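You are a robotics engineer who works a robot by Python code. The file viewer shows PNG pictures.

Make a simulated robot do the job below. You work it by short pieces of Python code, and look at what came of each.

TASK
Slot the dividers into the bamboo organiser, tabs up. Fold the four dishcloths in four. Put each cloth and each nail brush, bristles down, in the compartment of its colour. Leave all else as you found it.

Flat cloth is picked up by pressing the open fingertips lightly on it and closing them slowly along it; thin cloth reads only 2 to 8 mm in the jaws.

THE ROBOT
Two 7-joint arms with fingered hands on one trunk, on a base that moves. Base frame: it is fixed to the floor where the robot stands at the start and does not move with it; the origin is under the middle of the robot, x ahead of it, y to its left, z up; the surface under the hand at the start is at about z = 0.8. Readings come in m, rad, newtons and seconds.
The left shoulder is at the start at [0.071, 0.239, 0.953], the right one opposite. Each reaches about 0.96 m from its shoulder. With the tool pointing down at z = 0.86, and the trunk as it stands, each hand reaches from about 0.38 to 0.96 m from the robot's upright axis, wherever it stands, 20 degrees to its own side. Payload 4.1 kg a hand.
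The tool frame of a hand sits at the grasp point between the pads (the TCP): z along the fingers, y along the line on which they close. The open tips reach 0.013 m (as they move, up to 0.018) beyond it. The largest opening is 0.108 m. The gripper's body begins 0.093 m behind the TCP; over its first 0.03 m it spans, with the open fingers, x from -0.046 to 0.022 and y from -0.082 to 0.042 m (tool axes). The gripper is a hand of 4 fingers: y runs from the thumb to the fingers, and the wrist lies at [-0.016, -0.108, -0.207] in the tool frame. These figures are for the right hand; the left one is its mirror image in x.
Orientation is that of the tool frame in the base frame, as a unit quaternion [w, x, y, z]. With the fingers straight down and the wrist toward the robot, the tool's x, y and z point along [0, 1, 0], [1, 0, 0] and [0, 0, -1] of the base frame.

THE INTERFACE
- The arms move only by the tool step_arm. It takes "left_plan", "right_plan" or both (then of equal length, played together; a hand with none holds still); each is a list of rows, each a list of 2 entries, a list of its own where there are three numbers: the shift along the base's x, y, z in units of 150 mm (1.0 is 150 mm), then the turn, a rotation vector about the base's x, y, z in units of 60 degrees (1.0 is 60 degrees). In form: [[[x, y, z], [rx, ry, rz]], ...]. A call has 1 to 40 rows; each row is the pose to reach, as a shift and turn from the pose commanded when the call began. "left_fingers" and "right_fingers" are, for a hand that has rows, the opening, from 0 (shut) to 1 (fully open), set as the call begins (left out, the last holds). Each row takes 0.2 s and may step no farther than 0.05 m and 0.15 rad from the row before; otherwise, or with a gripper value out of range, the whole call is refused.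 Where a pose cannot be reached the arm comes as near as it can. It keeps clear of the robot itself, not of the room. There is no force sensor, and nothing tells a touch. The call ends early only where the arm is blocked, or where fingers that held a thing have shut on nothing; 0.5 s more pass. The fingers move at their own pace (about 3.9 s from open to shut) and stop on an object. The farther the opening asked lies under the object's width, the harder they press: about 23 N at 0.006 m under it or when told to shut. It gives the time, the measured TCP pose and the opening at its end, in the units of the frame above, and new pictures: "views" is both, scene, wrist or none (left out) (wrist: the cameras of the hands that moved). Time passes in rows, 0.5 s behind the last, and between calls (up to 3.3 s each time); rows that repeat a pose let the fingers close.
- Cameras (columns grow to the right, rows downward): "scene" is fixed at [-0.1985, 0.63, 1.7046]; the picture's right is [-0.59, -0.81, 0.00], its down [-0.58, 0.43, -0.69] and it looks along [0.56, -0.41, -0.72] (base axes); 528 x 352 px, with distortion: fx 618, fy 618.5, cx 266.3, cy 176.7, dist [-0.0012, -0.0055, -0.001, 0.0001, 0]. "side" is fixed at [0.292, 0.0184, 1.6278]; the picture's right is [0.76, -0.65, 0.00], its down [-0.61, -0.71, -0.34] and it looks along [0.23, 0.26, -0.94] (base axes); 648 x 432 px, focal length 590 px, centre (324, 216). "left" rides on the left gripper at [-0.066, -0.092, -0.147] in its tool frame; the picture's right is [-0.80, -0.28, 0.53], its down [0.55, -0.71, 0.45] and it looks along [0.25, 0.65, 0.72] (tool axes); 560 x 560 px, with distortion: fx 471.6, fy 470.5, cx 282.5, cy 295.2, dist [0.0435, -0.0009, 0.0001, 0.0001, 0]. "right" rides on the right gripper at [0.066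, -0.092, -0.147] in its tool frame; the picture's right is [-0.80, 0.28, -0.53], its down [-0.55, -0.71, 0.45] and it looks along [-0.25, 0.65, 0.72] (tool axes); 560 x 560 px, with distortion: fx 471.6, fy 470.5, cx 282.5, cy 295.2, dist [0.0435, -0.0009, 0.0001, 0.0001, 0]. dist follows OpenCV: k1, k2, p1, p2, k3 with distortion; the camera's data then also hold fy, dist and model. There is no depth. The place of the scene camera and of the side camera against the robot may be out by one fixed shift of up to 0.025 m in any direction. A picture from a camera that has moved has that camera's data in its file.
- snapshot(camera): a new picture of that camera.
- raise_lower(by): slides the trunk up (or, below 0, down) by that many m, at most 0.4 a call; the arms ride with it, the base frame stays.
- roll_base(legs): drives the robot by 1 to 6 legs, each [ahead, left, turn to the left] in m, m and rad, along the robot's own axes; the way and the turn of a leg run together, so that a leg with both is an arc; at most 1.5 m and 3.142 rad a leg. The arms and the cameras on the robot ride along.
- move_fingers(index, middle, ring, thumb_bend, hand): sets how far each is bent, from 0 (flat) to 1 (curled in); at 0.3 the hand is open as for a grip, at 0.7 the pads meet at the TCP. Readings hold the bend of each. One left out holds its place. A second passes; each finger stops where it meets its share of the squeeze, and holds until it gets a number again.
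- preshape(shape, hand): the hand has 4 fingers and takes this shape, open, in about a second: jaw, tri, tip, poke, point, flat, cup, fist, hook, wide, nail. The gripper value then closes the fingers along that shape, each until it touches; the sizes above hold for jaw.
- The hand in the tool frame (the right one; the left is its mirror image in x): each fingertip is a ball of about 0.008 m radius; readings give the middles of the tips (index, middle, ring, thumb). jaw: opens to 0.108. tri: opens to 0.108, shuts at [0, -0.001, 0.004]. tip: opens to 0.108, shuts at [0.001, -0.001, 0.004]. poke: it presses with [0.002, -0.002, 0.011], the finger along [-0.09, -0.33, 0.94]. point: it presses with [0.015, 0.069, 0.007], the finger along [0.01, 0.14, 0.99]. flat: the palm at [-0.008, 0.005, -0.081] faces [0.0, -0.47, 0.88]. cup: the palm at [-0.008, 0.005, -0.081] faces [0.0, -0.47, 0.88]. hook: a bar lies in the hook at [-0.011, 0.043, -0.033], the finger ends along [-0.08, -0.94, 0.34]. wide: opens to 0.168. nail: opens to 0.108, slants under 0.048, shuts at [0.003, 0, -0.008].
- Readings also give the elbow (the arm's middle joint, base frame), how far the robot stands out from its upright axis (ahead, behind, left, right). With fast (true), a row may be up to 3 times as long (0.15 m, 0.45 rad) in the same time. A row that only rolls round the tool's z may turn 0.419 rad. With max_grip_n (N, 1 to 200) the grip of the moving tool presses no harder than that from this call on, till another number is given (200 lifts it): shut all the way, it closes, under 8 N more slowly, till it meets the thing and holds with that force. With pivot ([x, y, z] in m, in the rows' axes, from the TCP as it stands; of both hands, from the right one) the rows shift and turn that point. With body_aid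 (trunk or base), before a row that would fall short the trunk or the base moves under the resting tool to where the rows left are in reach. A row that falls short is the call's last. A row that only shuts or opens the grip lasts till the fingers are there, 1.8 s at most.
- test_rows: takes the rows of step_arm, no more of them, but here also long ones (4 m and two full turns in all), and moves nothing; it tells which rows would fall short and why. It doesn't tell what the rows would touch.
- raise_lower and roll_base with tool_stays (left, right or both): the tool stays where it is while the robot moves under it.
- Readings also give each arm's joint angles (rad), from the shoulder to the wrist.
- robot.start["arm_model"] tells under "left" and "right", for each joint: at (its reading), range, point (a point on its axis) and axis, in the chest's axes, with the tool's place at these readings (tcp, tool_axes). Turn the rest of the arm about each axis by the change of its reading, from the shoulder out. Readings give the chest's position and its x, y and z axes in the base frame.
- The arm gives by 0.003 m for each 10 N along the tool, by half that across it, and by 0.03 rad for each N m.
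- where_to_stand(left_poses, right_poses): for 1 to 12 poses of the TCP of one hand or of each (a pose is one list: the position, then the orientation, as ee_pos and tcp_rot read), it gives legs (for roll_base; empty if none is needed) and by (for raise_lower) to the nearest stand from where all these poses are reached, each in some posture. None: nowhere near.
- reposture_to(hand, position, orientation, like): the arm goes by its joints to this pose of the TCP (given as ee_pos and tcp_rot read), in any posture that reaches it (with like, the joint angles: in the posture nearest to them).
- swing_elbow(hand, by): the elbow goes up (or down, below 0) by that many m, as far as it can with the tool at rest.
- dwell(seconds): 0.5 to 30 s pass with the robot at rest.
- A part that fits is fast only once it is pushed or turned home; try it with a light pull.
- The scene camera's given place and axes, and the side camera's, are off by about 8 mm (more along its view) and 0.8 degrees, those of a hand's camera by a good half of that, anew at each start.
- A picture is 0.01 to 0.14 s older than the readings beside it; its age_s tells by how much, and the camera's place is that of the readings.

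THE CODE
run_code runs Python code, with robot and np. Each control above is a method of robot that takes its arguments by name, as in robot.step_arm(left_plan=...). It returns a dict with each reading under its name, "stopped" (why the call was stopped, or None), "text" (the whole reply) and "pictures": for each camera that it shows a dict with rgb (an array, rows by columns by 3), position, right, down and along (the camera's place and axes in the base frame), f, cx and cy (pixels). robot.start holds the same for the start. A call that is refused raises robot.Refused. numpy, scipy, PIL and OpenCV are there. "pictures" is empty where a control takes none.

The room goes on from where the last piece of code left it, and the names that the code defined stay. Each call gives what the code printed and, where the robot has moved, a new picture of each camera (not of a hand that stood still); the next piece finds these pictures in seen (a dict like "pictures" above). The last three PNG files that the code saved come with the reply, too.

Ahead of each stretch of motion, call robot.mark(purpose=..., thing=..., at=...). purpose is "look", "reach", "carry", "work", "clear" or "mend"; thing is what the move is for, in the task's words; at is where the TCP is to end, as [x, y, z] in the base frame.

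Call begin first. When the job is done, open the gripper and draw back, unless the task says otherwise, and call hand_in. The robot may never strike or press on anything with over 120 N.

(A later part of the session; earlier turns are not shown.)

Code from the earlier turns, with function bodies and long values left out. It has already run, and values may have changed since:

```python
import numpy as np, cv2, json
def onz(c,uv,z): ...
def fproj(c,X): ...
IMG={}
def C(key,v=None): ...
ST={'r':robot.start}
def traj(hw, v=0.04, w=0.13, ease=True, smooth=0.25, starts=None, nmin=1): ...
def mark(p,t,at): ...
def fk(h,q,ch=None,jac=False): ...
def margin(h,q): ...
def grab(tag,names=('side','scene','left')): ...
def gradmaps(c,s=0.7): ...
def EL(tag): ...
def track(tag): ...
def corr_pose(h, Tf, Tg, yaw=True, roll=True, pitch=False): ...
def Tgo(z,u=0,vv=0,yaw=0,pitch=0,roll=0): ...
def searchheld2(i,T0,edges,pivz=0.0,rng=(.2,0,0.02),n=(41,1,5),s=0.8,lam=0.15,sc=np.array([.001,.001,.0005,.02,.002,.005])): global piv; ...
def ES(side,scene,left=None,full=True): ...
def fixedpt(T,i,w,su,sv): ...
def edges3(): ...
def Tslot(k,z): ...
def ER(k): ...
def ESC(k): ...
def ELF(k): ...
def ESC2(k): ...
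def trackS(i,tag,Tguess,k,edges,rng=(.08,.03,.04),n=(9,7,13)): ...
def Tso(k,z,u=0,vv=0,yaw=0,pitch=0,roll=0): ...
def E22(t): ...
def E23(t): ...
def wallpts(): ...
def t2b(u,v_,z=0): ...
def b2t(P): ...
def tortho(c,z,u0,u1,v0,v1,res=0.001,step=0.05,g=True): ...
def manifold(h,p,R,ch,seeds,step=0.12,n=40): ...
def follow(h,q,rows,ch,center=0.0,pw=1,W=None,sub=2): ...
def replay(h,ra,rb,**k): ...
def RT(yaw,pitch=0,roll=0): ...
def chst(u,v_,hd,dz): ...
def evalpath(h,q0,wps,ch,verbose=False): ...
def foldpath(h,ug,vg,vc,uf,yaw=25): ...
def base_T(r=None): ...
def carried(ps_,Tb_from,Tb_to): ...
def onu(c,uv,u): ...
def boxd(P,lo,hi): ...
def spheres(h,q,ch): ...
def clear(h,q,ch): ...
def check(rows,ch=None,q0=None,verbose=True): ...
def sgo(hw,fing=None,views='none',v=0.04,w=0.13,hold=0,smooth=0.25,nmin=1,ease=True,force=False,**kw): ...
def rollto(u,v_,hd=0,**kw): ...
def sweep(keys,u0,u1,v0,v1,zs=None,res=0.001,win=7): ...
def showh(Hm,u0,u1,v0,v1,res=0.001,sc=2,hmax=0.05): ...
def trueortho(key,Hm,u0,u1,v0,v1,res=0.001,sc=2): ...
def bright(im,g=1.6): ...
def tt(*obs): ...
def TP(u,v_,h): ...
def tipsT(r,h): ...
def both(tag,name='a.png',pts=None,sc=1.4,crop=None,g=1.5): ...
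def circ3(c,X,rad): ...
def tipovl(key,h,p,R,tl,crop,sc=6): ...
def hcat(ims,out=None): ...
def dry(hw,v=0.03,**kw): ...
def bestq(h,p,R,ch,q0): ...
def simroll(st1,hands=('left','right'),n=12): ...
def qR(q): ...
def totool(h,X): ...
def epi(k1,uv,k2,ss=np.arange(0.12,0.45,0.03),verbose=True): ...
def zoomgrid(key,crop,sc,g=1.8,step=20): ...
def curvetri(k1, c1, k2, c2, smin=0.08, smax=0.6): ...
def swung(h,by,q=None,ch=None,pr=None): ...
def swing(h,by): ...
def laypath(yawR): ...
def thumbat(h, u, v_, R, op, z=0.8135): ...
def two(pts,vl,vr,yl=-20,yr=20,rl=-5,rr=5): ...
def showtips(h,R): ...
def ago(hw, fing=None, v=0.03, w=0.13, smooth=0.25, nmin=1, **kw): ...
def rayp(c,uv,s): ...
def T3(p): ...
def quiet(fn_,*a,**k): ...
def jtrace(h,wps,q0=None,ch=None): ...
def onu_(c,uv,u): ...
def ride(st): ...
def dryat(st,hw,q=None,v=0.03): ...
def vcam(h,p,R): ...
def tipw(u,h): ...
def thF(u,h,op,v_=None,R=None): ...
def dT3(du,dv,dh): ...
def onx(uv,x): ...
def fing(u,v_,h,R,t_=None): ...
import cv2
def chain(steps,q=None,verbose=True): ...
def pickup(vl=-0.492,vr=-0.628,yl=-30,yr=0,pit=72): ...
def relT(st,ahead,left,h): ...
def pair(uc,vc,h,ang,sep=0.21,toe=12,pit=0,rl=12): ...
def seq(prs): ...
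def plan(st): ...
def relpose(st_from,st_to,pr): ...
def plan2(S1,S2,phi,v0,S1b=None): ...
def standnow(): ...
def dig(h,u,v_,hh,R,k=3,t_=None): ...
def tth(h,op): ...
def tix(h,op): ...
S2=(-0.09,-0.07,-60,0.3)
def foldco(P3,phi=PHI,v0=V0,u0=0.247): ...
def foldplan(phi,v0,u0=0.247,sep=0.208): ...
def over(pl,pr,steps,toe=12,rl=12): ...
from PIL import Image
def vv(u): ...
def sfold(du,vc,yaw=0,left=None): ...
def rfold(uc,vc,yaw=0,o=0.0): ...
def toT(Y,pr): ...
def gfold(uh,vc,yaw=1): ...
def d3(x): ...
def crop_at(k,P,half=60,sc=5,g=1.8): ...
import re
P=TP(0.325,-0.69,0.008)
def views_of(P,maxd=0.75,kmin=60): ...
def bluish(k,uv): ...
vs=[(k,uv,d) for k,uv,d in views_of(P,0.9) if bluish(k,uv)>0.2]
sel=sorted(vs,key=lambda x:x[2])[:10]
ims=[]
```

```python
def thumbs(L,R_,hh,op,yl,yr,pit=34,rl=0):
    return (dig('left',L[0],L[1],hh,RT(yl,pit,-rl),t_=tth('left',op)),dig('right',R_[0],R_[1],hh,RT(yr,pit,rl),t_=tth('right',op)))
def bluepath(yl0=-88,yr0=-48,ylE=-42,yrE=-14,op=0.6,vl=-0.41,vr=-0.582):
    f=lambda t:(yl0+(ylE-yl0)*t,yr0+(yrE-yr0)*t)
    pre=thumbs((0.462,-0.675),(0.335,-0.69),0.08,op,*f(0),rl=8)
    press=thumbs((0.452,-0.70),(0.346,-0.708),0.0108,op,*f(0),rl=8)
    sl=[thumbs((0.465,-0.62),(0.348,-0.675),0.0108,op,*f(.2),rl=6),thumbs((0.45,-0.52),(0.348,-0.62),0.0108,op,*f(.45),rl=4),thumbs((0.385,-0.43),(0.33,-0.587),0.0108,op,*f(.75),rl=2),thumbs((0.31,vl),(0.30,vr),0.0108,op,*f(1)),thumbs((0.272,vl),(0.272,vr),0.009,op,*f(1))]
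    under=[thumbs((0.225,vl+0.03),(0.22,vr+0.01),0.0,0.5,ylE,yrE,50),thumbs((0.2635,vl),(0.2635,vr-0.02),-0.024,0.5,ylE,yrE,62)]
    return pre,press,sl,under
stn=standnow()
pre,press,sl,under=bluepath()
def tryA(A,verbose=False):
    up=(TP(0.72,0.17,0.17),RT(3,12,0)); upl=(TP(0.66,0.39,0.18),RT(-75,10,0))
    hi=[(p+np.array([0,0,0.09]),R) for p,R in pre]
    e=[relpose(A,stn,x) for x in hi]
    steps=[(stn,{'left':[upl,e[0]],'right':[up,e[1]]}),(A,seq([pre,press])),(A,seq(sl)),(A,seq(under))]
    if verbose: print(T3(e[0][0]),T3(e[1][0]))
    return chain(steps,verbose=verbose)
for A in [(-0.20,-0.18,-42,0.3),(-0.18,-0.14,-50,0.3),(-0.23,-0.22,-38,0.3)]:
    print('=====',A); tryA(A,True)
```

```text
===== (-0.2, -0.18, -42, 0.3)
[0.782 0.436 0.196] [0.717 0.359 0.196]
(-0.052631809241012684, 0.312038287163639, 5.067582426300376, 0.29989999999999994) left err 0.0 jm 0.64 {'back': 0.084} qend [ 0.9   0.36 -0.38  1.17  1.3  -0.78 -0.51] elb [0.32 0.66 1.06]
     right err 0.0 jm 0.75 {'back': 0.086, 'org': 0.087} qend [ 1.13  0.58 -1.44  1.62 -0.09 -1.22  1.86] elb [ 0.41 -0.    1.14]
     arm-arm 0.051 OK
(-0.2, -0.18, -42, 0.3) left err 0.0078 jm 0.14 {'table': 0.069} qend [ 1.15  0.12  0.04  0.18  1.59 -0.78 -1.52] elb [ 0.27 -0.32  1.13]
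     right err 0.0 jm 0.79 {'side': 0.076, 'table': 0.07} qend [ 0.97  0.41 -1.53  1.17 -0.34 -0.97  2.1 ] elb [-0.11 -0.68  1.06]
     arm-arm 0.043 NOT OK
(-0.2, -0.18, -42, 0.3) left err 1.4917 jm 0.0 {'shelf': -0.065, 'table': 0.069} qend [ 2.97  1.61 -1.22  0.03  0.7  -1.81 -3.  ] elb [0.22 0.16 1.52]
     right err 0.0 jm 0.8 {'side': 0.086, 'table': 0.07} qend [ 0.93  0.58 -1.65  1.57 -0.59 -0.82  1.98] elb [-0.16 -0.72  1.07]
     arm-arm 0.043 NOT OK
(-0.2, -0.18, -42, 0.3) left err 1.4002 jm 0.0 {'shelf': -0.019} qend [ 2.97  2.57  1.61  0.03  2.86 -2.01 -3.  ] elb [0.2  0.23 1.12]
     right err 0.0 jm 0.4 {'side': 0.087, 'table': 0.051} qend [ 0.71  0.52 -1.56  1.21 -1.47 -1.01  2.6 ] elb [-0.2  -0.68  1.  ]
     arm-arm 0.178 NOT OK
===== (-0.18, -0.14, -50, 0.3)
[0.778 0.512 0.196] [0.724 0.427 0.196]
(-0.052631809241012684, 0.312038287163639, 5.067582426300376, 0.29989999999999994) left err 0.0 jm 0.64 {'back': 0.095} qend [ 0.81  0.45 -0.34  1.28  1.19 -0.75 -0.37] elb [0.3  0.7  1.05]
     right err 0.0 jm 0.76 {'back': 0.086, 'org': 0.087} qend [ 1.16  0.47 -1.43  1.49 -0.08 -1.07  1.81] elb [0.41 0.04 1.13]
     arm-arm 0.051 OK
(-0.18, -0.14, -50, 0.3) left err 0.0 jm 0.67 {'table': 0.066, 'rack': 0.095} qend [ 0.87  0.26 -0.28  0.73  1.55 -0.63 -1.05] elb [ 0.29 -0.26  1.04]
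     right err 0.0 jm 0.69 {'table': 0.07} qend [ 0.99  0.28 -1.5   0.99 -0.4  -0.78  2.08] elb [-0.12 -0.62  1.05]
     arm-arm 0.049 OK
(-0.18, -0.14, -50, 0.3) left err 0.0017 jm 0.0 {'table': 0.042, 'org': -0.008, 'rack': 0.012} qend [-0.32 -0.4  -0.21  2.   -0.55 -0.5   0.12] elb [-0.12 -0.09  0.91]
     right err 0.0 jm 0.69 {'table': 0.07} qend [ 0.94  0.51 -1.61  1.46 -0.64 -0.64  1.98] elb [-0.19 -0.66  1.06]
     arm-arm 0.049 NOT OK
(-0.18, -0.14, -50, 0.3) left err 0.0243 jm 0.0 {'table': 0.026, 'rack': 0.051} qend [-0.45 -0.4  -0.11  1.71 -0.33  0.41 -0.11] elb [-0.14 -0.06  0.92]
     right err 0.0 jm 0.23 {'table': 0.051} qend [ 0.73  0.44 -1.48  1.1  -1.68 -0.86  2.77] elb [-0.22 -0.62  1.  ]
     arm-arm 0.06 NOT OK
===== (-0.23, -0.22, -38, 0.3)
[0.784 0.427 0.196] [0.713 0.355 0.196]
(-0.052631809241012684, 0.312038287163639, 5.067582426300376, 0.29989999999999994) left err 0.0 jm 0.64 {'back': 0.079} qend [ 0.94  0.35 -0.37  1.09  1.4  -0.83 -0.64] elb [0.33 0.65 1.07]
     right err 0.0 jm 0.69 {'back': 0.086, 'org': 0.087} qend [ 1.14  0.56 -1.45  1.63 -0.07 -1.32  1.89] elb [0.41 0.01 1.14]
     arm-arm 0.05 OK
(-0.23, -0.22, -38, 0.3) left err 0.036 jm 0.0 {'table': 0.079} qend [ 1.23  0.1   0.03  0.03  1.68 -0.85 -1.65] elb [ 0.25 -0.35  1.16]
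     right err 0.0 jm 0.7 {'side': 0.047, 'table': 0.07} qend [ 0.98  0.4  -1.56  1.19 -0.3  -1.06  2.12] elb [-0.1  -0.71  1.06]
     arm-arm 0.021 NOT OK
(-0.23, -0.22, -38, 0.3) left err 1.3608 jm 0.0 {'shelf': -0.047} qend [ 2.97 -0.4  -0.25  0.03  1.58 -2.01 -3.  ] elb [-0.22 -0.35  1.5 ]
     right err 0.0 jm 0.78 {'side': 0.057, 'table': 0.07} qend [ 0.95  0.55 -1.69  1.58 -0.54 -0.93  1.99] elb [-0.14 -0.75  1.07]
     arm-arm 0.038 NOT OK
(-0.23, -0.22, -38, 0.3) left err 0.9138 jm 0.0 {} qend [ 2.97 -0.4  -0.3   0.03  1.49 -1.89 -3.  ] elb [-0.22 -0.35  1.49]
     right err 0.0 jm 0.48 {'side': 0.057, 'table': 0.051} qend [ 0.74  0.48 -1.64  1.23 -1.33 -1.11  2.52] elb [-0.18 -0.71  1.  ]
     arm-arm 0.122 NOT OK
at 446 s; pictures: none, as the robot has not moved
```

```python
import time
def score(steps,q=None,v=0.05):
    q={h:np.array(ST['r'][h+'_joint angles']) for h in ('left','right')} if q is None else dict(q)
    worst=dict(err=0,jm=9,cl=9,aa=9,elb=9); 
    for st,hw in steps:
        ch,_=ride(st); starts={h:fk(h,q[h],ch)[:2] for h in q}
        rows=traj(hw,v,0.2,starts=starts,ease=False); out={}
        for h in ('left','right'):
            out[h]=follow(h,q[h],rows[h],ch,center=.1,pw=9) if h in rows else [(q[h],None,0)]*len(next(iter(rows.values())))
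            worst['err']=max(worst['err'],max(a[2] for a in out[h]))
            if worst['err']>0.003: return worst,None
            worst['jm']=min(worst['jm'],min(margin(h,a[0]) for a in out[h])); worst['elb']=min(worst['elb'],min(a[0][3] for a in out[h]))
            worst['cl']=min(worst['cl'],min(min(clear(h,a[0],ch).values()) for a in out[h]))
            q[h]=out[h][-1][0]
        for a,b in zip(out['left'],out['right']):
            A_,B_=spheres('left',a[0],ch),spheres('right',b[0],ch); worst['aa']=min(worst['aa'],(np.linalg.norm(A_[:,None,:3]-B_[None,:,:3],axis=2)-A_[:,None,3]-B_[None,:,3]).min())
    return {k:round(float(x),3) for k,x in worst.items()},q
def bluesteps(A,**kw):
    pre,press,sl,under=bluepath(**kw)
    up=(TP(0.72,0.17,0.17),RT(3,12,0)); upl=(TP(0.66,0.39,0.18),RT(-75,10,0))
    e=[relpose(A,stn,(p+np.array([0,0,0.09]),R)) for p,R in pre]
    return [(stn,{'left':[upl,e[0]],'right':[up,e[1]]}),(A,seq([pre,press]+sl+under))]
t0=time.time(); rng=np.random.default_rng(0); res=[]
while time.time()-t0<100:
    A=(round(rng.uniform(-0.28,-0.14),2),round(rng.uniform(-0.28,-0.12),2),round(rng.uniform(-48,-22)),0.3)
    kw=dict(yl0=round(rng.uniform(-90,-62)),ylE=round(rng.uniform(-60,-38)),yrE=round(rng.uniform(-20,-5))); kw['yr0']=kw['yl0']+round(rng.uniform(36,50))
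    s,q=score(bluesteps(A,**kw))
    res.append((s,A,kw,q is not None))
good=[x for x in res if x[3]]
print(len(res),len(good))
good.sort(key=lambda x:-min(x[0]['jm']/8,x[0]['cl'],x[0]['aa']+0.01,x[0]['elb']/12))
for g in good[:10]: print(g[:3])
```

```text
486 265
({'err': 0.0, 'jm': 0.387, 'cl': 0.018, 'aa': 0.051, 'elb': 0.798}, (-0.27, -0.22, -37, 0.3), {'yl0': -63, 'ylE': -48, 'yrE': -16, 'yr0': -24})
({'err': 0.0, 'jm': 0.378, 'cl': 0.018, 'aa': 0.071, 'elb': 0.811}, (-0.26, -0.22, -46, 0.3), {'yl0': -70, 'ylE': -58, 'yrE': -14, 'yr0': -22})
({'err': 0.0, 'jm': 0.193, 'cl': 0.018, 'aa': 0.063, 'elb': 0.789}, (-0.25, -0.18, -41, 0.3), {'yl0': -66, 'ylE': -54, 'yrE': -10, 'yr0': -22})
({'err': 0.0, 'jm': 0.335, 'cl': 0.018, 'aa': 0.063, 'elb': 0.88}, (-0.21, -0.17, -40, 0.3), {'yl0': -65, 'ylE': -54, 'yrE': -20, 'yr0': -19})
({'err': 0.0, 'jm': 0.286, 'cl': 0.018, 'aa': 0.059, 'elb': 0.934}, (-0.23, -0.22, -42, 0.3), {'yl0': -82, 'ylE': -51, 'yrE': -6, 'yr0': -40})
({'err': 0.0, 'jm': 0.201, 'cl': 0.018, 'aa': 0.049, 'elb': 1.077}, (-0.19, -0.24, -38, 0.3), {'yl0': -85, 'ylE': -43, 'yrE': -7, 'yr0': -47})
({'err': 0.0, 'jm': 0.23, 'cl': 0.018, 'aa': 0.056, 'elb': 0.735}, (-0.24, -0.18, -39, 0.3), {'yl0': -69, 'ylE': -47, 'yrE': -17, 'yr0': -24})
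({'err': 0.0, 'jm': 0.287, 'cl': 0.018, 'aa': 0.054, 'elb': 0.901}, (-0.28, -0.26, -44, 0.3), {'yl0': -80, 'ylE': -60, 'yrE': -6, 'yr0': -41})
({'err': 0.0, 'jm': 0.337, 'cl': 0.018, 'aa': 0.053, 'elb': 0.729}, (-0.27, -0.22, -40, 0.3), {'yl0': -74, 'ylE': -46, 'yrE': -17, 'yr0': -31})
({'err': 0.0, 'jm': 0.382, 'cl': 0.018, 'aa': 0.07, 'elb': 0.637}, (-0.18, -0.17, -30, 0.3), {'yl0': -69, 'ylE': -58, 'yrE': -18, 'yr0': -21})
at 446 s; pictures: none, as the robot has not moved
```

```python
A=(-0.26,-0.22,-37,0.3); kwb=dict(yl0=-70,yr0=-32,ylE=-42,yrE=-8)
pre,press,sl,under=bluepath(**kwb)
Pf=foldplan(12,-0.47)
ready=[relpose(A,stn,(p+TP(-0.02,0.02,0.06)-TP(0,0,0),R)) for p,R in pre]
print(T3(ready[0][0]),T3(ready[1][0]))
hw0={'left':[(TP(0.71,0.39,0.17),RT(-70,12,-3)),ready[0]],'right':[(TP(0.74,0.215,0.155),RT(3,8,2)),ready[1]]}
liftp=[relpose(S2,A,x) for x in Pf(0.09,0.29)]
pin=(dig('left',0.278,-0.41,0.0105,RT(-42,36,0),t_=tix('left',0)),dig('right',0.278,-0.60,0.0105,RT(-8,36,0),t_=tix('right',0)))
ok,q=chain([(stn,hw0),(A,seq([pre,press])),(A,seq(sl)),(A,seq(under+[pin])),(A,seq([liftp])),(S2,seq([Pf(0.11,0.255),Pf(0.07,0.225,4),Pf(0.01,0.178,8),Pf(-0.04,0.135,8),Pf(-0.075,0.11,4),Pf(-0.0,0.064,-20),Pf(0.03,0.026,-24)]))])
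print([T3(x[0]) for x in liftp])
```

```text
[0.786 0.442 0.166] [0.706 0.372 0.166]
(-0.052631809241012684, 0.312038287163639, 5.067582426300376, 0.29989999999999994) left err 0.0 jm 0.64 {'back': 0.091} qend [ 0.8   0.31 -0.43  1.27  0.87 -0.62 -0.13] elb [0.3  0.65 1.02]
     right err 0.0 jm 0.86 {'back': 0.083, 'org': 0.085} qend [ 1.04  0.6  -1.41  1.6  -0.19 -0.98  1.81] elb [ 0.39 -0.02  1.11]
     arm-arm 0.048 OK
(-0.26, -0.22, -37, 0.3) left err 0.0 jm 0.4 {'table': 0.066} qend [ 1.04  0.13 -0.33  0.44  1.67 -0.45 -1.16] elb [ 0.21 -0.31  1.09]
     right err 0.0 jm 0.82 {'side': 0.042, 'table': 0.071} qend [ 0.92  0.42 -1.4   1.07 -0.5  -0.65  2.05] elb [-0.13 -0.71  1.05]
     arm-arm 0.045 OK
(-0.26, -0.22, -37, 0.3) left err 0.0 jm 0.33 {'table': 0.066, 'org': 0.068, 'rack': 0.018} qend [-0.16 -0.07 -0.3   1.97 -0.32 -0.62  0.21] elb [-0.11 -0.08  0.87]
     right err 0.0 jm 0.78 {'side': 0.069, 'table': 0.071} qend [ 0.87  0.53 -1.52  1.48 -0.59 -0.71  1.87] elb [-0.18 -0.73  1.04]
     arm-arm 0.046 OK
(-0.26, -0.22, -37, 0.3) left err 0.0 jm 0.2 {'table': 0.038, 'rack': 0.044} qend [-0.28 -0.03 -0.32  1.96 -0.37 -0.46  0.27] elb [-0.13 -0.04  0.88]
     right err 0.0 jm 0.4 {'side': 0.07, 'table': 0.055} qend [ 0.69  0.56 -1.37  1.48 -0.78 -0.62  1.87] elb [-0.23 -0.72  1.  ]
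     arm-arm 0.07 OK
(-0.26, -0.22, -37, 0.3) left err 0.0 jm 0.31 {'shelf': 0.047, 'table': 0.055, 'org': 0.048, 'rack': 0.043} qend [ 0.74  0.73 -0.13  1.81  1.16 -1.65  0.22] elb [ 0.29 -0.06  1.08]
     right err 0.0 jm 0.24 {'side': 0.053, 'table': 0.066} qend [ 1.23  0.43 -1.05  1.99  0.69 -1.76  1.73] elb [-0.07 -0.72  1.17]
     arm-arm 0.092 OK
(-0.09, -0.07, -60, 0.3) left err 0.0 jm 0.36 {'shelf': 0.033, 'table': 0.061, 'org': 0.012, 'rack': 0.081} qend [ 0.55  0.64 -0.43  1.56  0.99 -1.56  0.11] elb [ 0.44 -0.11  1.01]
     right err 0.0 jm 0.16 {'table': 0.062} qend [ 0.97  0.34 -1.29  1.7   0.76 -1.4   1.72] elb [-0.13 -0.56  1.06]
     arm-arm 0.094 OK
[array([ 0.442, -0.402,  0.29 ]), array([ 0.271, -0.521,  0.29 ])]
at 446 s; pictures: none, as the robot has not moved
```

```python
mark('clear','yellow dishcloth',ready[1][0])
r=sgo(hw0,fing={'left':0.6,'right':0.6},v=0.035)
mark('reach','blue dishcloth',pre[1][0])
r=rollto(*A[:3])
grab('136',('left','right','side','scene'))
hcat([C('left136')['rgb'],C('right136')['rgb']],'a.png')
for h in ('left','right'): print(tipsT(ST['r'],h)-[0,0,.799], ST['r'][h+'_fingertips'][3])
```

```text
left err 0.0 jm 0.64 {'back': 0.091} qend [ 0.77  0.32 -0.42  1.31  0.85 -0.64 -0.11] elb [0.3  0.65 1.02]
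right err 0.0 jm 0.83 {'back': 0.074, 'org': 0.078} qend [ 1.05  0.6  -1.42  1.62 -0.19 -1.01  1.82] elb [ 0.4  -0.02  1.11]
arm-arm 0.048 OK
left pos [0.648  0.6278 0.9646] err mm [-1.2  1.8 -0.3] rot err [ 0.002 -0.006 -0.002] w 0.0694 bend [0.46, 0.93, 0.95, 0.43] q [0.764, 0.312, -0.4, 1.325, 0.843, -0.646, -0.127] elbow [0.119, 0.701, 1.013]
right pos [0.588  0.54   0.9657] err mm [-1.3  1.4  0.8] rot err [-0.006  0.    -0.004] w 0.0702 bend [0.45, 0.93, 0.95, 0.42] q [1.051, 0.599, -1.412, 1.628, -0.188, -1.023, 1.812] elbow [0.389, 0.08, 1.115]
t 449.7 stopped None
base [-0.2724 -0.2334  0.    ] -38.820984680720684 None [0.89, 0.29, 0.39, 0.44] L [ 0.4271 -0.7118  0.9646] R [ 0.3209 -0.7074  0.9656]
[[ 0.4375 -0.7462  0.1841]
 [ 0.4317 -0.6776  0.2041]
 [ 0.449  -0.6665  0.2081]
 [ 0.4197 -0.6813  0.1405]] [0.0029, -0.04, 0.003]
[[ 0.3516 -0.7268  0.1846]
 [ 0.2866 -0.7029  0.2052]
 [ 0.2697 -0.7154  0.2082]
 [ 0.2919 -0.6926  0.1405]] [-0.0043, -0.0414, 0.003]
at 453 s; pictures: scene, right, left, side, a.png
```

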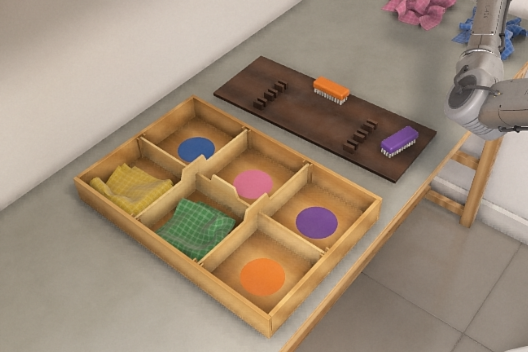

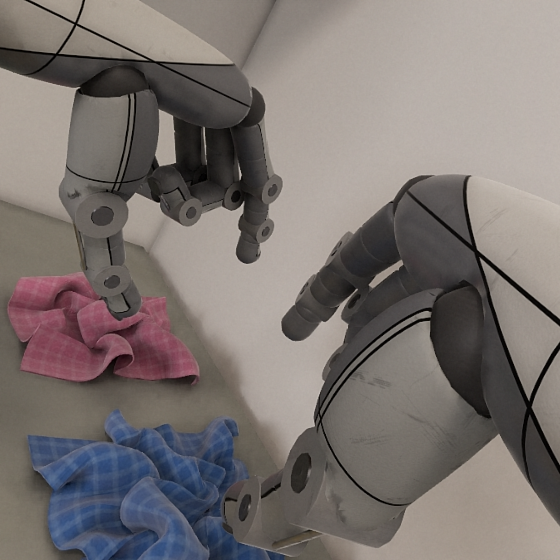

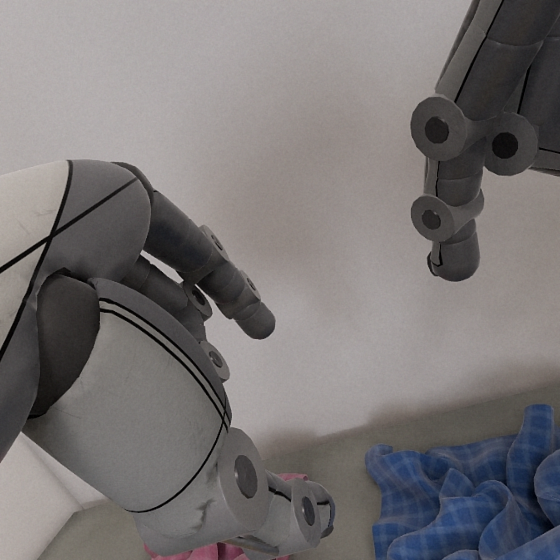

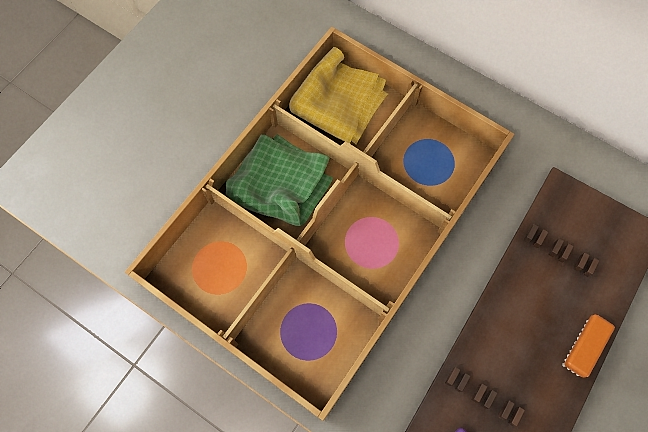

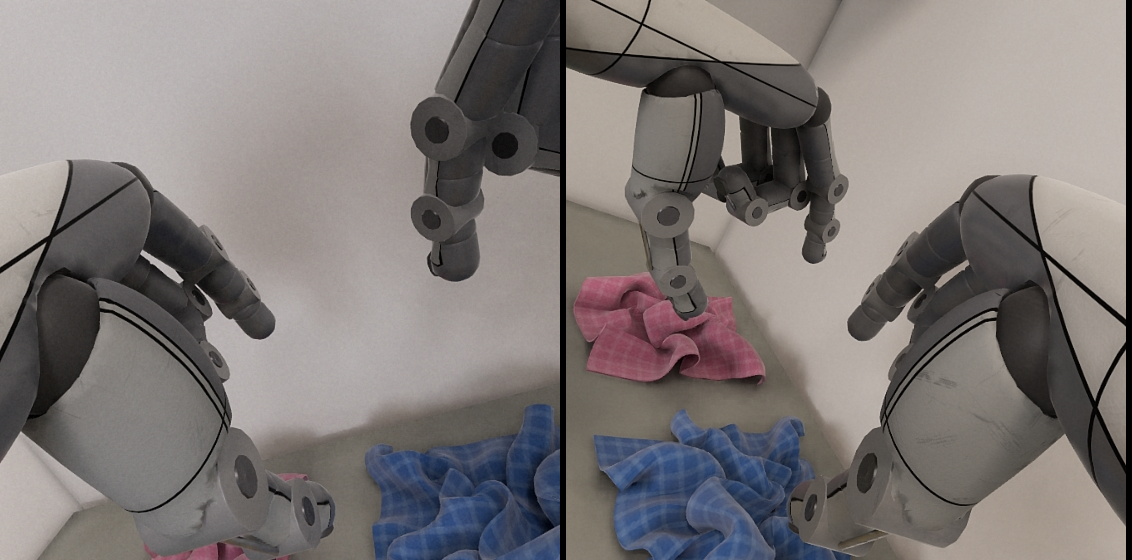

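```python
An=standnow()
def th2(L,R_,hh,yl,yr,pit=34,rl=0,hr=None):
    return (dig('left',L[0],L[1],hh,RT(yl,pit,-rl)),dig('right',R_[0],R_[1],hr or hh,RT(yr,pit,rl)))
hov=th2((0.452,-0.698),(0.350,-0.706),0.04,-68,-30,34,6)
prs=th2((0.452,-0.70),(0.346,-0.708),0.0108,-68,-30,34,6)
ok,q=dry(seq([hov,prs]))
if ok:
    mark('reach','blue dishcloth',prs[1][0])
    r=sgo(seq([hov]),v=0.03)
    grab('137',('left','right'))
    hcat([bright(C('left137')['rgb'],1.4),bright(C('right137')['rgb'],1.4)],'a.png')
    for h in ('left','right'): print(tipsT(ST['r'],h)-[0,0,.799])
```

```text
left err 0.0 jm 0.63 {'table': 0.066, 'rack': 0.092} qend [ 0.87  0.23 -0.51  0.8   1.25 -0.31 -0.59] elb [ 0.2  -0.27  1.03]
right err 0.0 jm 0.74 {'side': 0.027, 'table': 0.072} qend [ 0.96  0.34 -1.43  1.01 -0.49 -0.65  2.03] elb [-0.13 -0.71  1.05]
arm-arm 0.036 OK
left err 0.0 jm 0.64 {'table': 0.095, 'rack': 0.097} qend [ 0.83  0.24 -0.46  0.92  1.03 -0.38 -0.39] elb [ 0.2  -0.26  1.02]
right err 0.0 jm 0.77 {'side': 0.027} qend [ 1.    0.37 -1.44  1.1  -0.39 -0.7   1.96] elb [-0.13 -0.72  1.07]
arm-arm 0.033 OK
left pos [ 0.6316 -0.5879  0.8642] err mm [ 1.2 -0.2  0.1] rot err [ 0.001  0.003 -0.   ] w 0.0694 bend [0.46, 0.93, 0.95, 0.43] q [0.827, 0.239, -0.461, 0.935, 1.0, -0.384, -0.365] elbow [0.26, -0.201, 1.024]
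right pos [ 0.5496 -0.5998  0.8644] err mm [ 0.2 -0.4 -0.6] rot err [-0.     0.002  0.002] w 0.0702 bend [0.45, 0.93, 0.95, 0.42] q [0.995, 0.38, -1.436, 1.114, -0.393, -0.705, 1.955] elbow [0.052, -0.731, 1.068]
t 455.0 stopped None
[[ 0.4753 -0.7621  0.0836]
 [ 0.4632 -0.6944  0.1041]
 [ 0.4794 -0.682   0.1087]
 [ 0.4531 -0.6984  0.0402]]
[[ 0.412  -0.7367  0.0834]
 [ 0.3461 -0.7157  0.1044]
 [ 0.33   -0.7289  0.1079]
 [ 0.35   -0.7065  0.0395]]
at 455 s; pictures: scene, right, left, side, a.png
```

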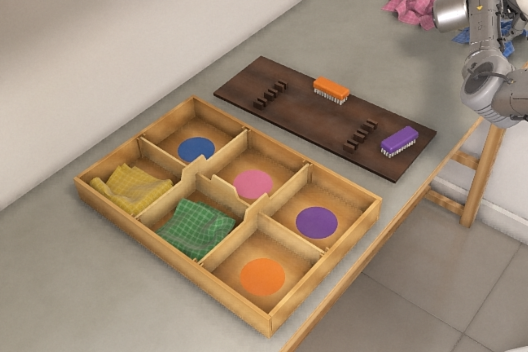

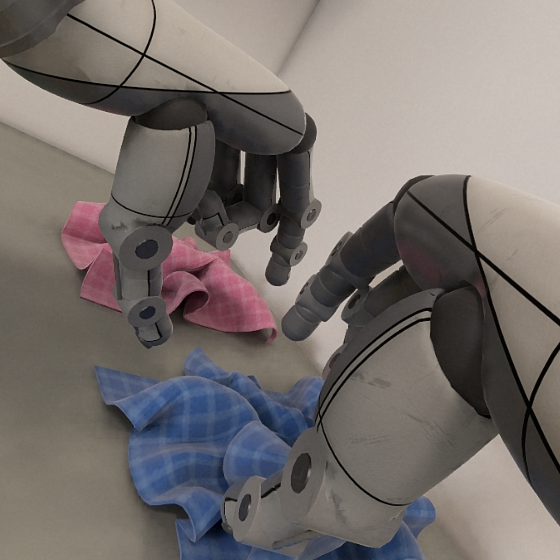

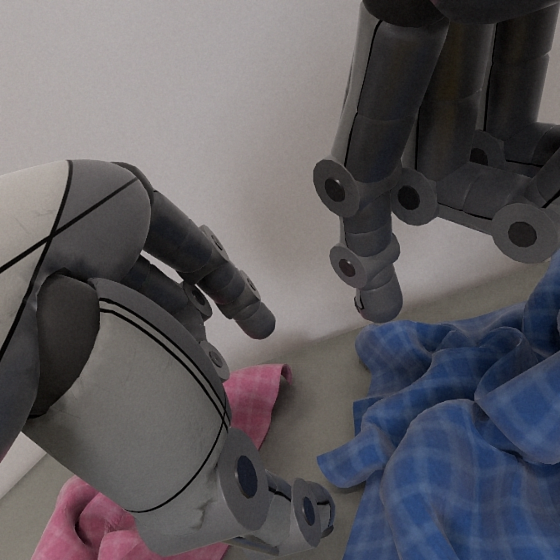

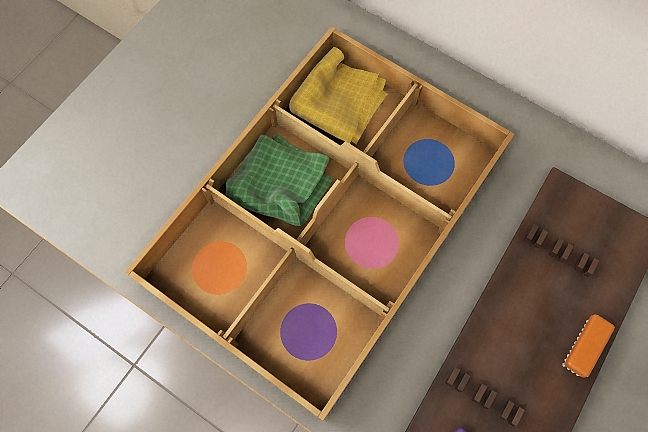

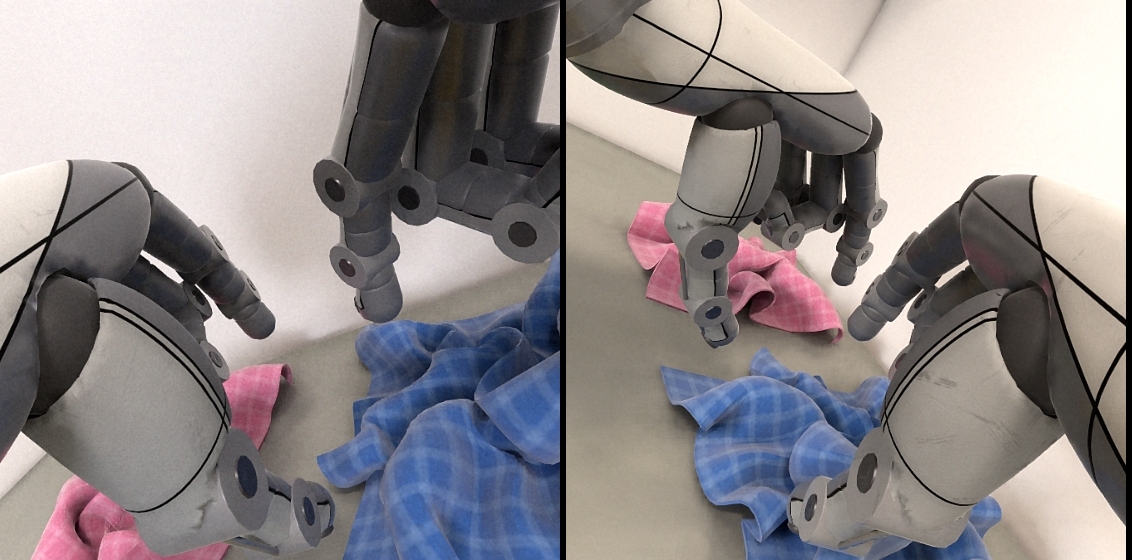

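```python
print(b2t(onz(C('right137'),np.array([95,366.]),0.801)))
r=sgo(seq([prs]),v=0.015)
grab('138',('left','right'))
hcat([bright(C('left138')['rgb'],1.4),bright(C('right138')['rgb'],1.4)],'a.png')
for h in ('left','right'): print(tipsT(ST['r'],h)-[0,0,.799])
```

```text
[ 0.4668 -0.6855  0.801 ]
left err 0.0 jm 0.63 {'table': 0.066, 'rack': 0.092} qend [ 0.87  0.23 -0.51  0.8   1.26 -0.31 -0.59] elb [ 0.2  -0.27  1.03]
right err 0.0 jm 0.74 {'side': 0.085, 'table': 0.072} qend [ 0.96  0.34 -1.43  1.01 -0.49 -0.65  2.03] elb [-0.13 -0.71  1.05]
arm-arm 0.034 OK
left pos [ 0.6324 -0.59    0.8354] err mm [ 1.5 -0.3  0.5] rot err [ 0.002 -0.001  0.001] w 0.0683 bend [0.46, 0.93, 0.95, 0.43] q [0.864, 0.229, -0.503, 0.808, 1.218, -0.318, -0.56] elbow [0.265, -0.212, 1.034]
right pos [ 0.5457 -0.603   0.8366] err mm [-0.3 -0.7  0.8] rot err [-0.     0.002  0.002] w 0.0698 bend [0.45, 0.93, 0.95, 0.42] q [0.951, 0.349, -1.419, 1.028, -0.482, -0.654, 2.009] elbow [0.047, -0.72, 1.051]
t 456.1 stopped None
[[ 0.4755 -0.7643  0.0548]
 [ 0.4633 -0.6967  0.0753]
 [ 0.4794 -0.6842  0.08  ]
 [ 0.4542 -0.7006  0.0123]]
[[ 0.4075 -0.7388  0.0556]
 [ 0.3416 -0.7178  0.0766]
 [ 0.3254 -0.731   0.0801]
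 [ 0.3463 -0.7091  0.0124]]
at 456 s; pictures: scene, right, left, side, a.png
```

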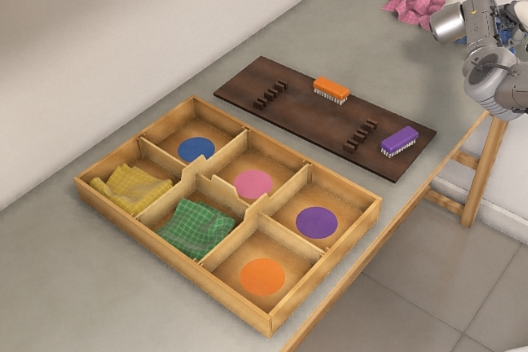

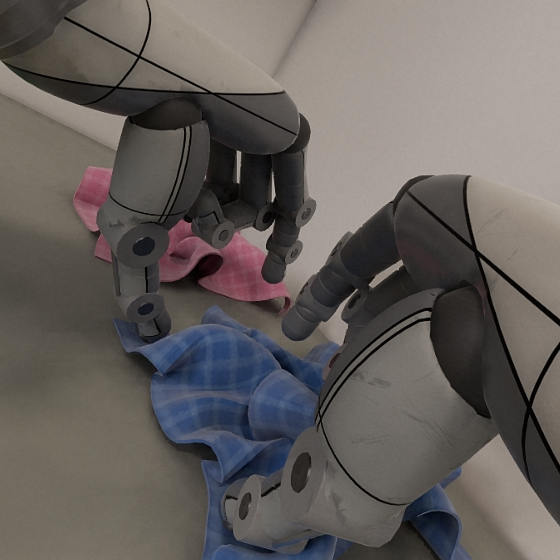

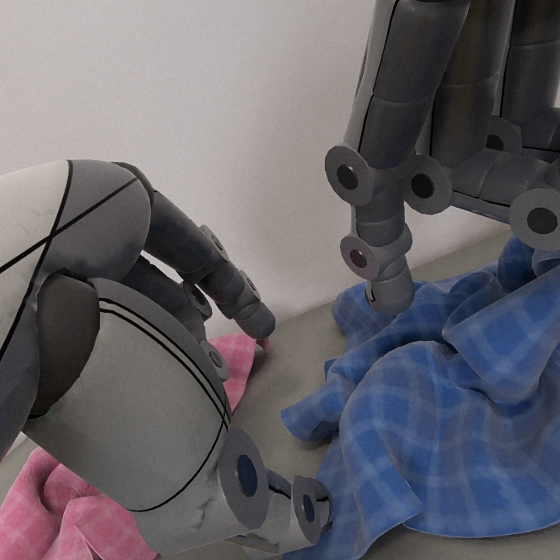

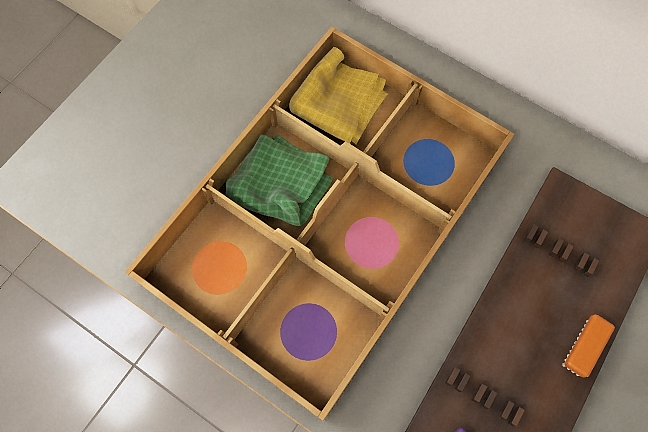

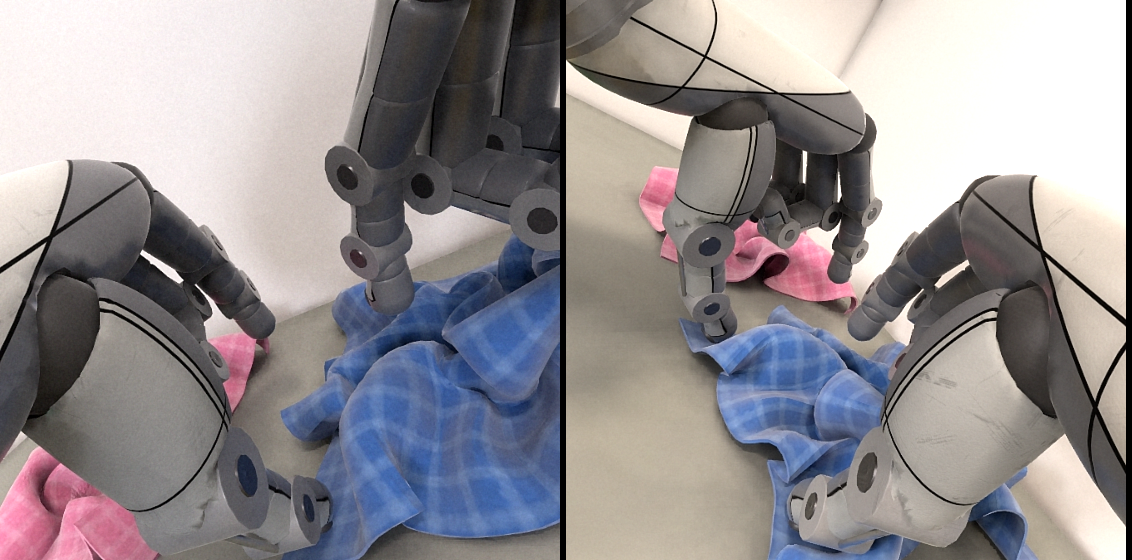

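```python
tL,tR=[0.0029,-0.04,0.003],[-0.0043,-0.0414,0.003]
def th2(L,R_,hh,yl,yr,pit=34,rl=0,hr=None):
    return (dig('left',L[0],L[1],hh,RT(yl,pit,-rl),t_=tL),dig('right',R_[0],R_[1],hr or hh,RT(yr,pit,rl),t_=tR))
H0=0.0106
sl=[th2((0.466,-0.62),(0.348,-0.675),H0,-64,-27,33,5),th2((0.455,-0.52),(0.349,-0.622),H0,-57,-21,32,3),th2((0.39,-0.432),(0.335,-0.588),H0,-48,-13,31,1)]
sl2=[th2((0.31,-0.41),(0.305,-0.582),H0,-42,-8,30,0)]
ok,q=dry(seq(sl+sl2))
if ok:
    mark('work','blue dishcloth',sl[-1][1][0])
    r=sgo(seq(sl),v=0.022)
    grab('139',('left','right'))
    hcat([bright(C('left139')['rgb'],1.4),bright(C('right139')['rgb'],1.4)],'a.png')
    for h in ('left','right'): print(tipsT(ST['r'],h)-[0,0,.799])
```

```text
left err 0.0 jm 0.38 {'table': 0.066, 'org': 0.088, 'rack': 0.023} qend [-0.07 -0.02 -0.17  1.97 -0.14 -0.74  0.12] elb [-0.07 -0.1   0.87]
right err 0.0 jm 0.69 {'side': 0.082, 'table': 0.072} qend [ 0.97  0.38 -1.55  1.34 -0.4  -0.66  1.79] elb [-0.14 -0.72  1.06]
arm-arm 0.038 OK
left err 0.0 jm 0.57 {'table': 0.066, 'org': 0.09, 'rack': 0.023} qend [ 0.11  0.17 -0.14  1.79  0.14 -0.69  0.07] elb [ 0.03 -0.09  0.88]
right err 0.0 jm 0.69 {'side': 0.097, 'table': 0.072} qend [ 0.98  0.31 -1.52  1.21 -0.4  -0.68  1.82] elb [-0.12 -0.7   1.05]
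arm-arm 0.038 OK
left pos [ 0.5117 -0.34    0.8336] err mm [-0.6 -0.2  0.8] rot err [ 0.001  0.    -0.003] w 0.0671 bend [0.46, 0.93, 0.95, 0.44] q [0.11, 0.218, -0.185, 1.799, 0.108, -0.674, 0.154] elbow [0.058, -0.063, 0.885]
right pos [ 0.5063 -0.4792  0.8341] err mm [-0.2 -0.2  0.5] rot err [ 0.     0.004 -0.003] w 0.0667 bend [0.45, 0.93, 0.95, 0.45] q [0.995, 0.319, -1.546, 1.23, -0.386, -0.693, 1.847] elbow [0.059, -0.709, 1.058]
t 460.2 stopped None
[[ 0.4335 -0.4859  0.0511]
 [ 0.3959 -0.4301  0.0759]
 [ 0.406  -0.4129  0.0822]
 [ 0.39   -0.4303  0.0115]]
[[ 0.4051 -0.5998  0.051 ]
 [ 0.3377 -0.5941  0.0766]
 [ 0.3256 -0.6107  0.0819]
 [ 0.3357 -0.5883  0.0119]]
at 460 s; pictures: scene, right, left, side, a.png
```

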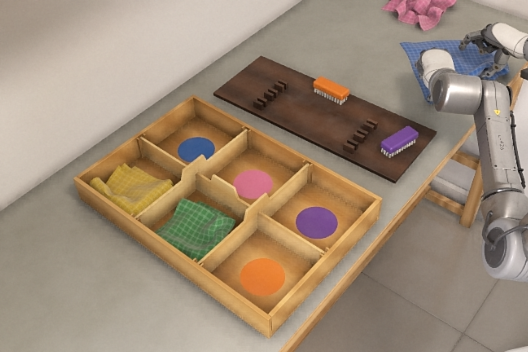

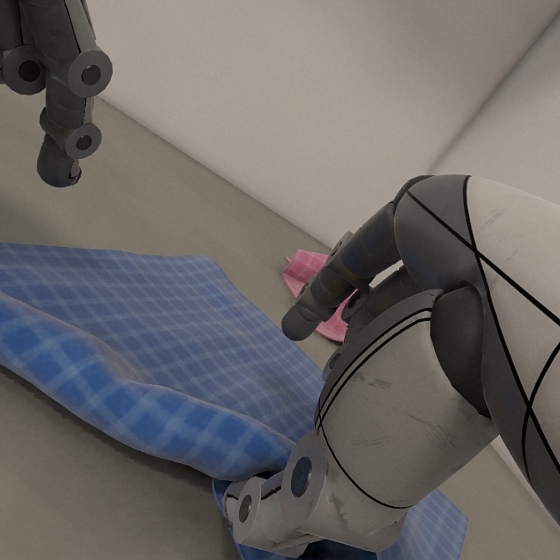

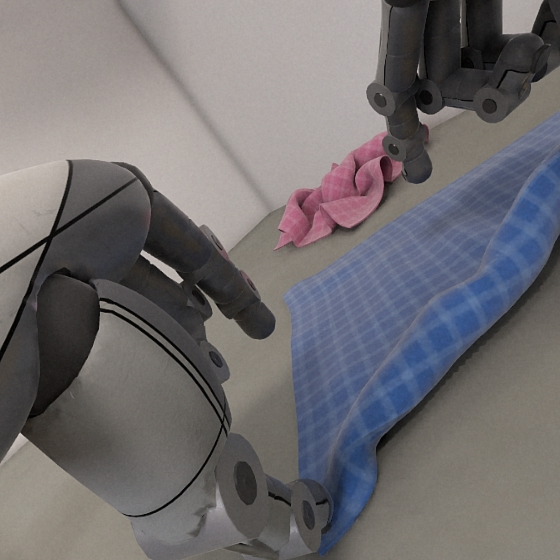

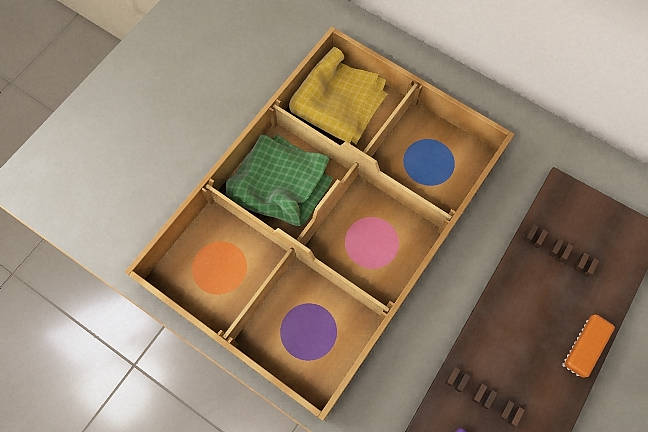

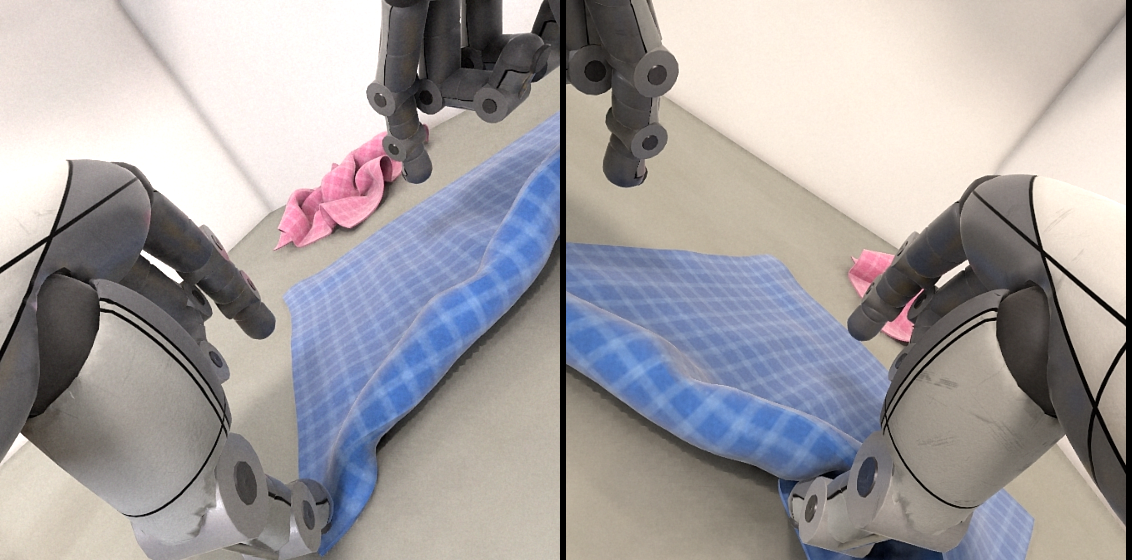

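```python
grab('139',('scene',))
ims=[]
for k in ('left139','right139','scene139'):
    im=bright(tortho(C(k),0.799+0.002,0.24,0.64,-0.80,-0.37,res=0.0007,step=0.05),1.5).copy(); ims.append(im)
hcat(ims,'a.png')
```

```text
at 460 s; pictures: a.png
```

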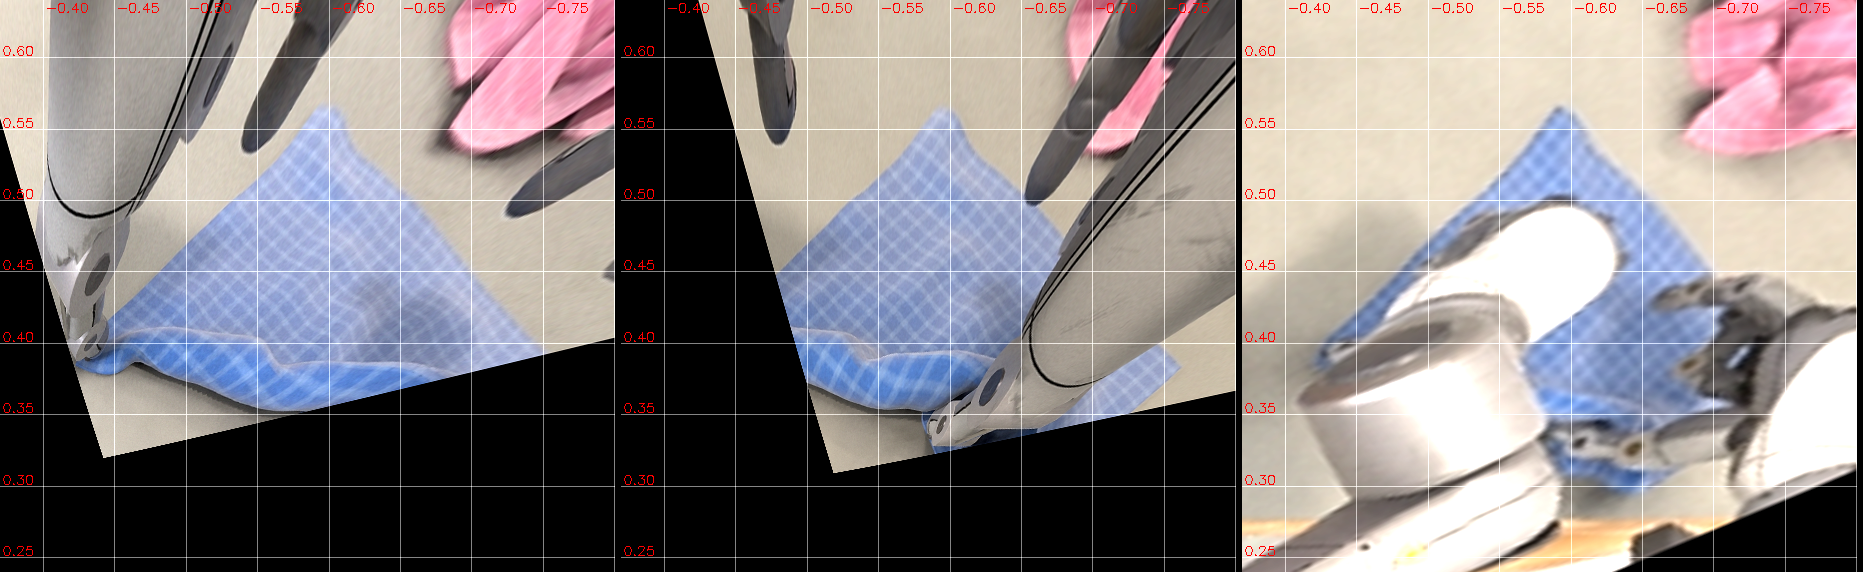

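```python
sl2=[th2((0.34,-0.414),(0.312,-0.583),H0,-46,-10,30,0),th2((0.292,-0.410),(0.295,-0.582),H0,-44,-8,30,0)]
mark('work','blue dishcloth',sl2[-1][1][0])
r=sgo(seq(sl2),v=0.02)
grab('140',('left','right','scene'))
hcat([bright(C('left140')['rgb'],1.4),bright(C('right140')['rgb'],1.4)],'a.png')
for h in ('left','right'): print(tipsT(ST['r'],h)-[0,0,.799])
hcat([bright(tortho(C(k),0.799+0.002,0.20,0.60,-0.80,-0.37,res=0.0007,step=0.05),1.5) for k in ('left140','right140','scene140')],'b.png')
```

```text
left err 0.0 jm 0.44 {'table': 0.072, 'rack': 0.024} qend [-0.1   0.04 -0.24  2.   -0.16 -0.74  0.18] elb [-0.07 -0.08  0.87]
right err 0.0 jm 0.72 {'side': 0.076, 'table': 0.073} qend [ 0.97  0.41 -1.57  1.37 -0.41 -0.68  1.81] elb [-0.15 -0.73  1.06]
arm-arm 0.057 OK
left pos [ 0.413  -0.3427  0.8331] err mm [-0.6 -1.1  0.9] rot err [ 0.004  0.    -0.003] w 0.0679 bend [0.46, 0.93, 0.95, 0.43] q [-0.079, 0.216, -0.375, 1.988, -0.276, -0.733, 0.476] elbow [-0.014, -0.035, 0.877]
right pos [ 0.4661 -0.4803  0.8334] err mm [-0.1 -0.   0.5] rot err [ 0.002 -0.001 -0.004] w 0.0671 bend [0.45, 0.93, 0.95, 0.45] q [0.974, 0.414, -1.573, 1.386, -0.414, -0.695, 1.82] elbow [0.04, -0.741, 1.061]
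t 462.1 stopped None
[[ 0.3394 -0.4621  0.0499]
 [ 0.2977 -0.41    0.0761]
 [ 0.3063 -0.3922  0.0829]
 [ 0.2917 -0.4089  0.0118]]
[[ 0.3667 -0.5877  0.0499]
 [ 0.2994 -0.5869  0.0764]
 [ 0.2887 -0.6043  0.0821]
 [ 0.296  -0.582   0.0117]]
at 462 s; pictures: scene, right, left, side, a.png, b.png
```

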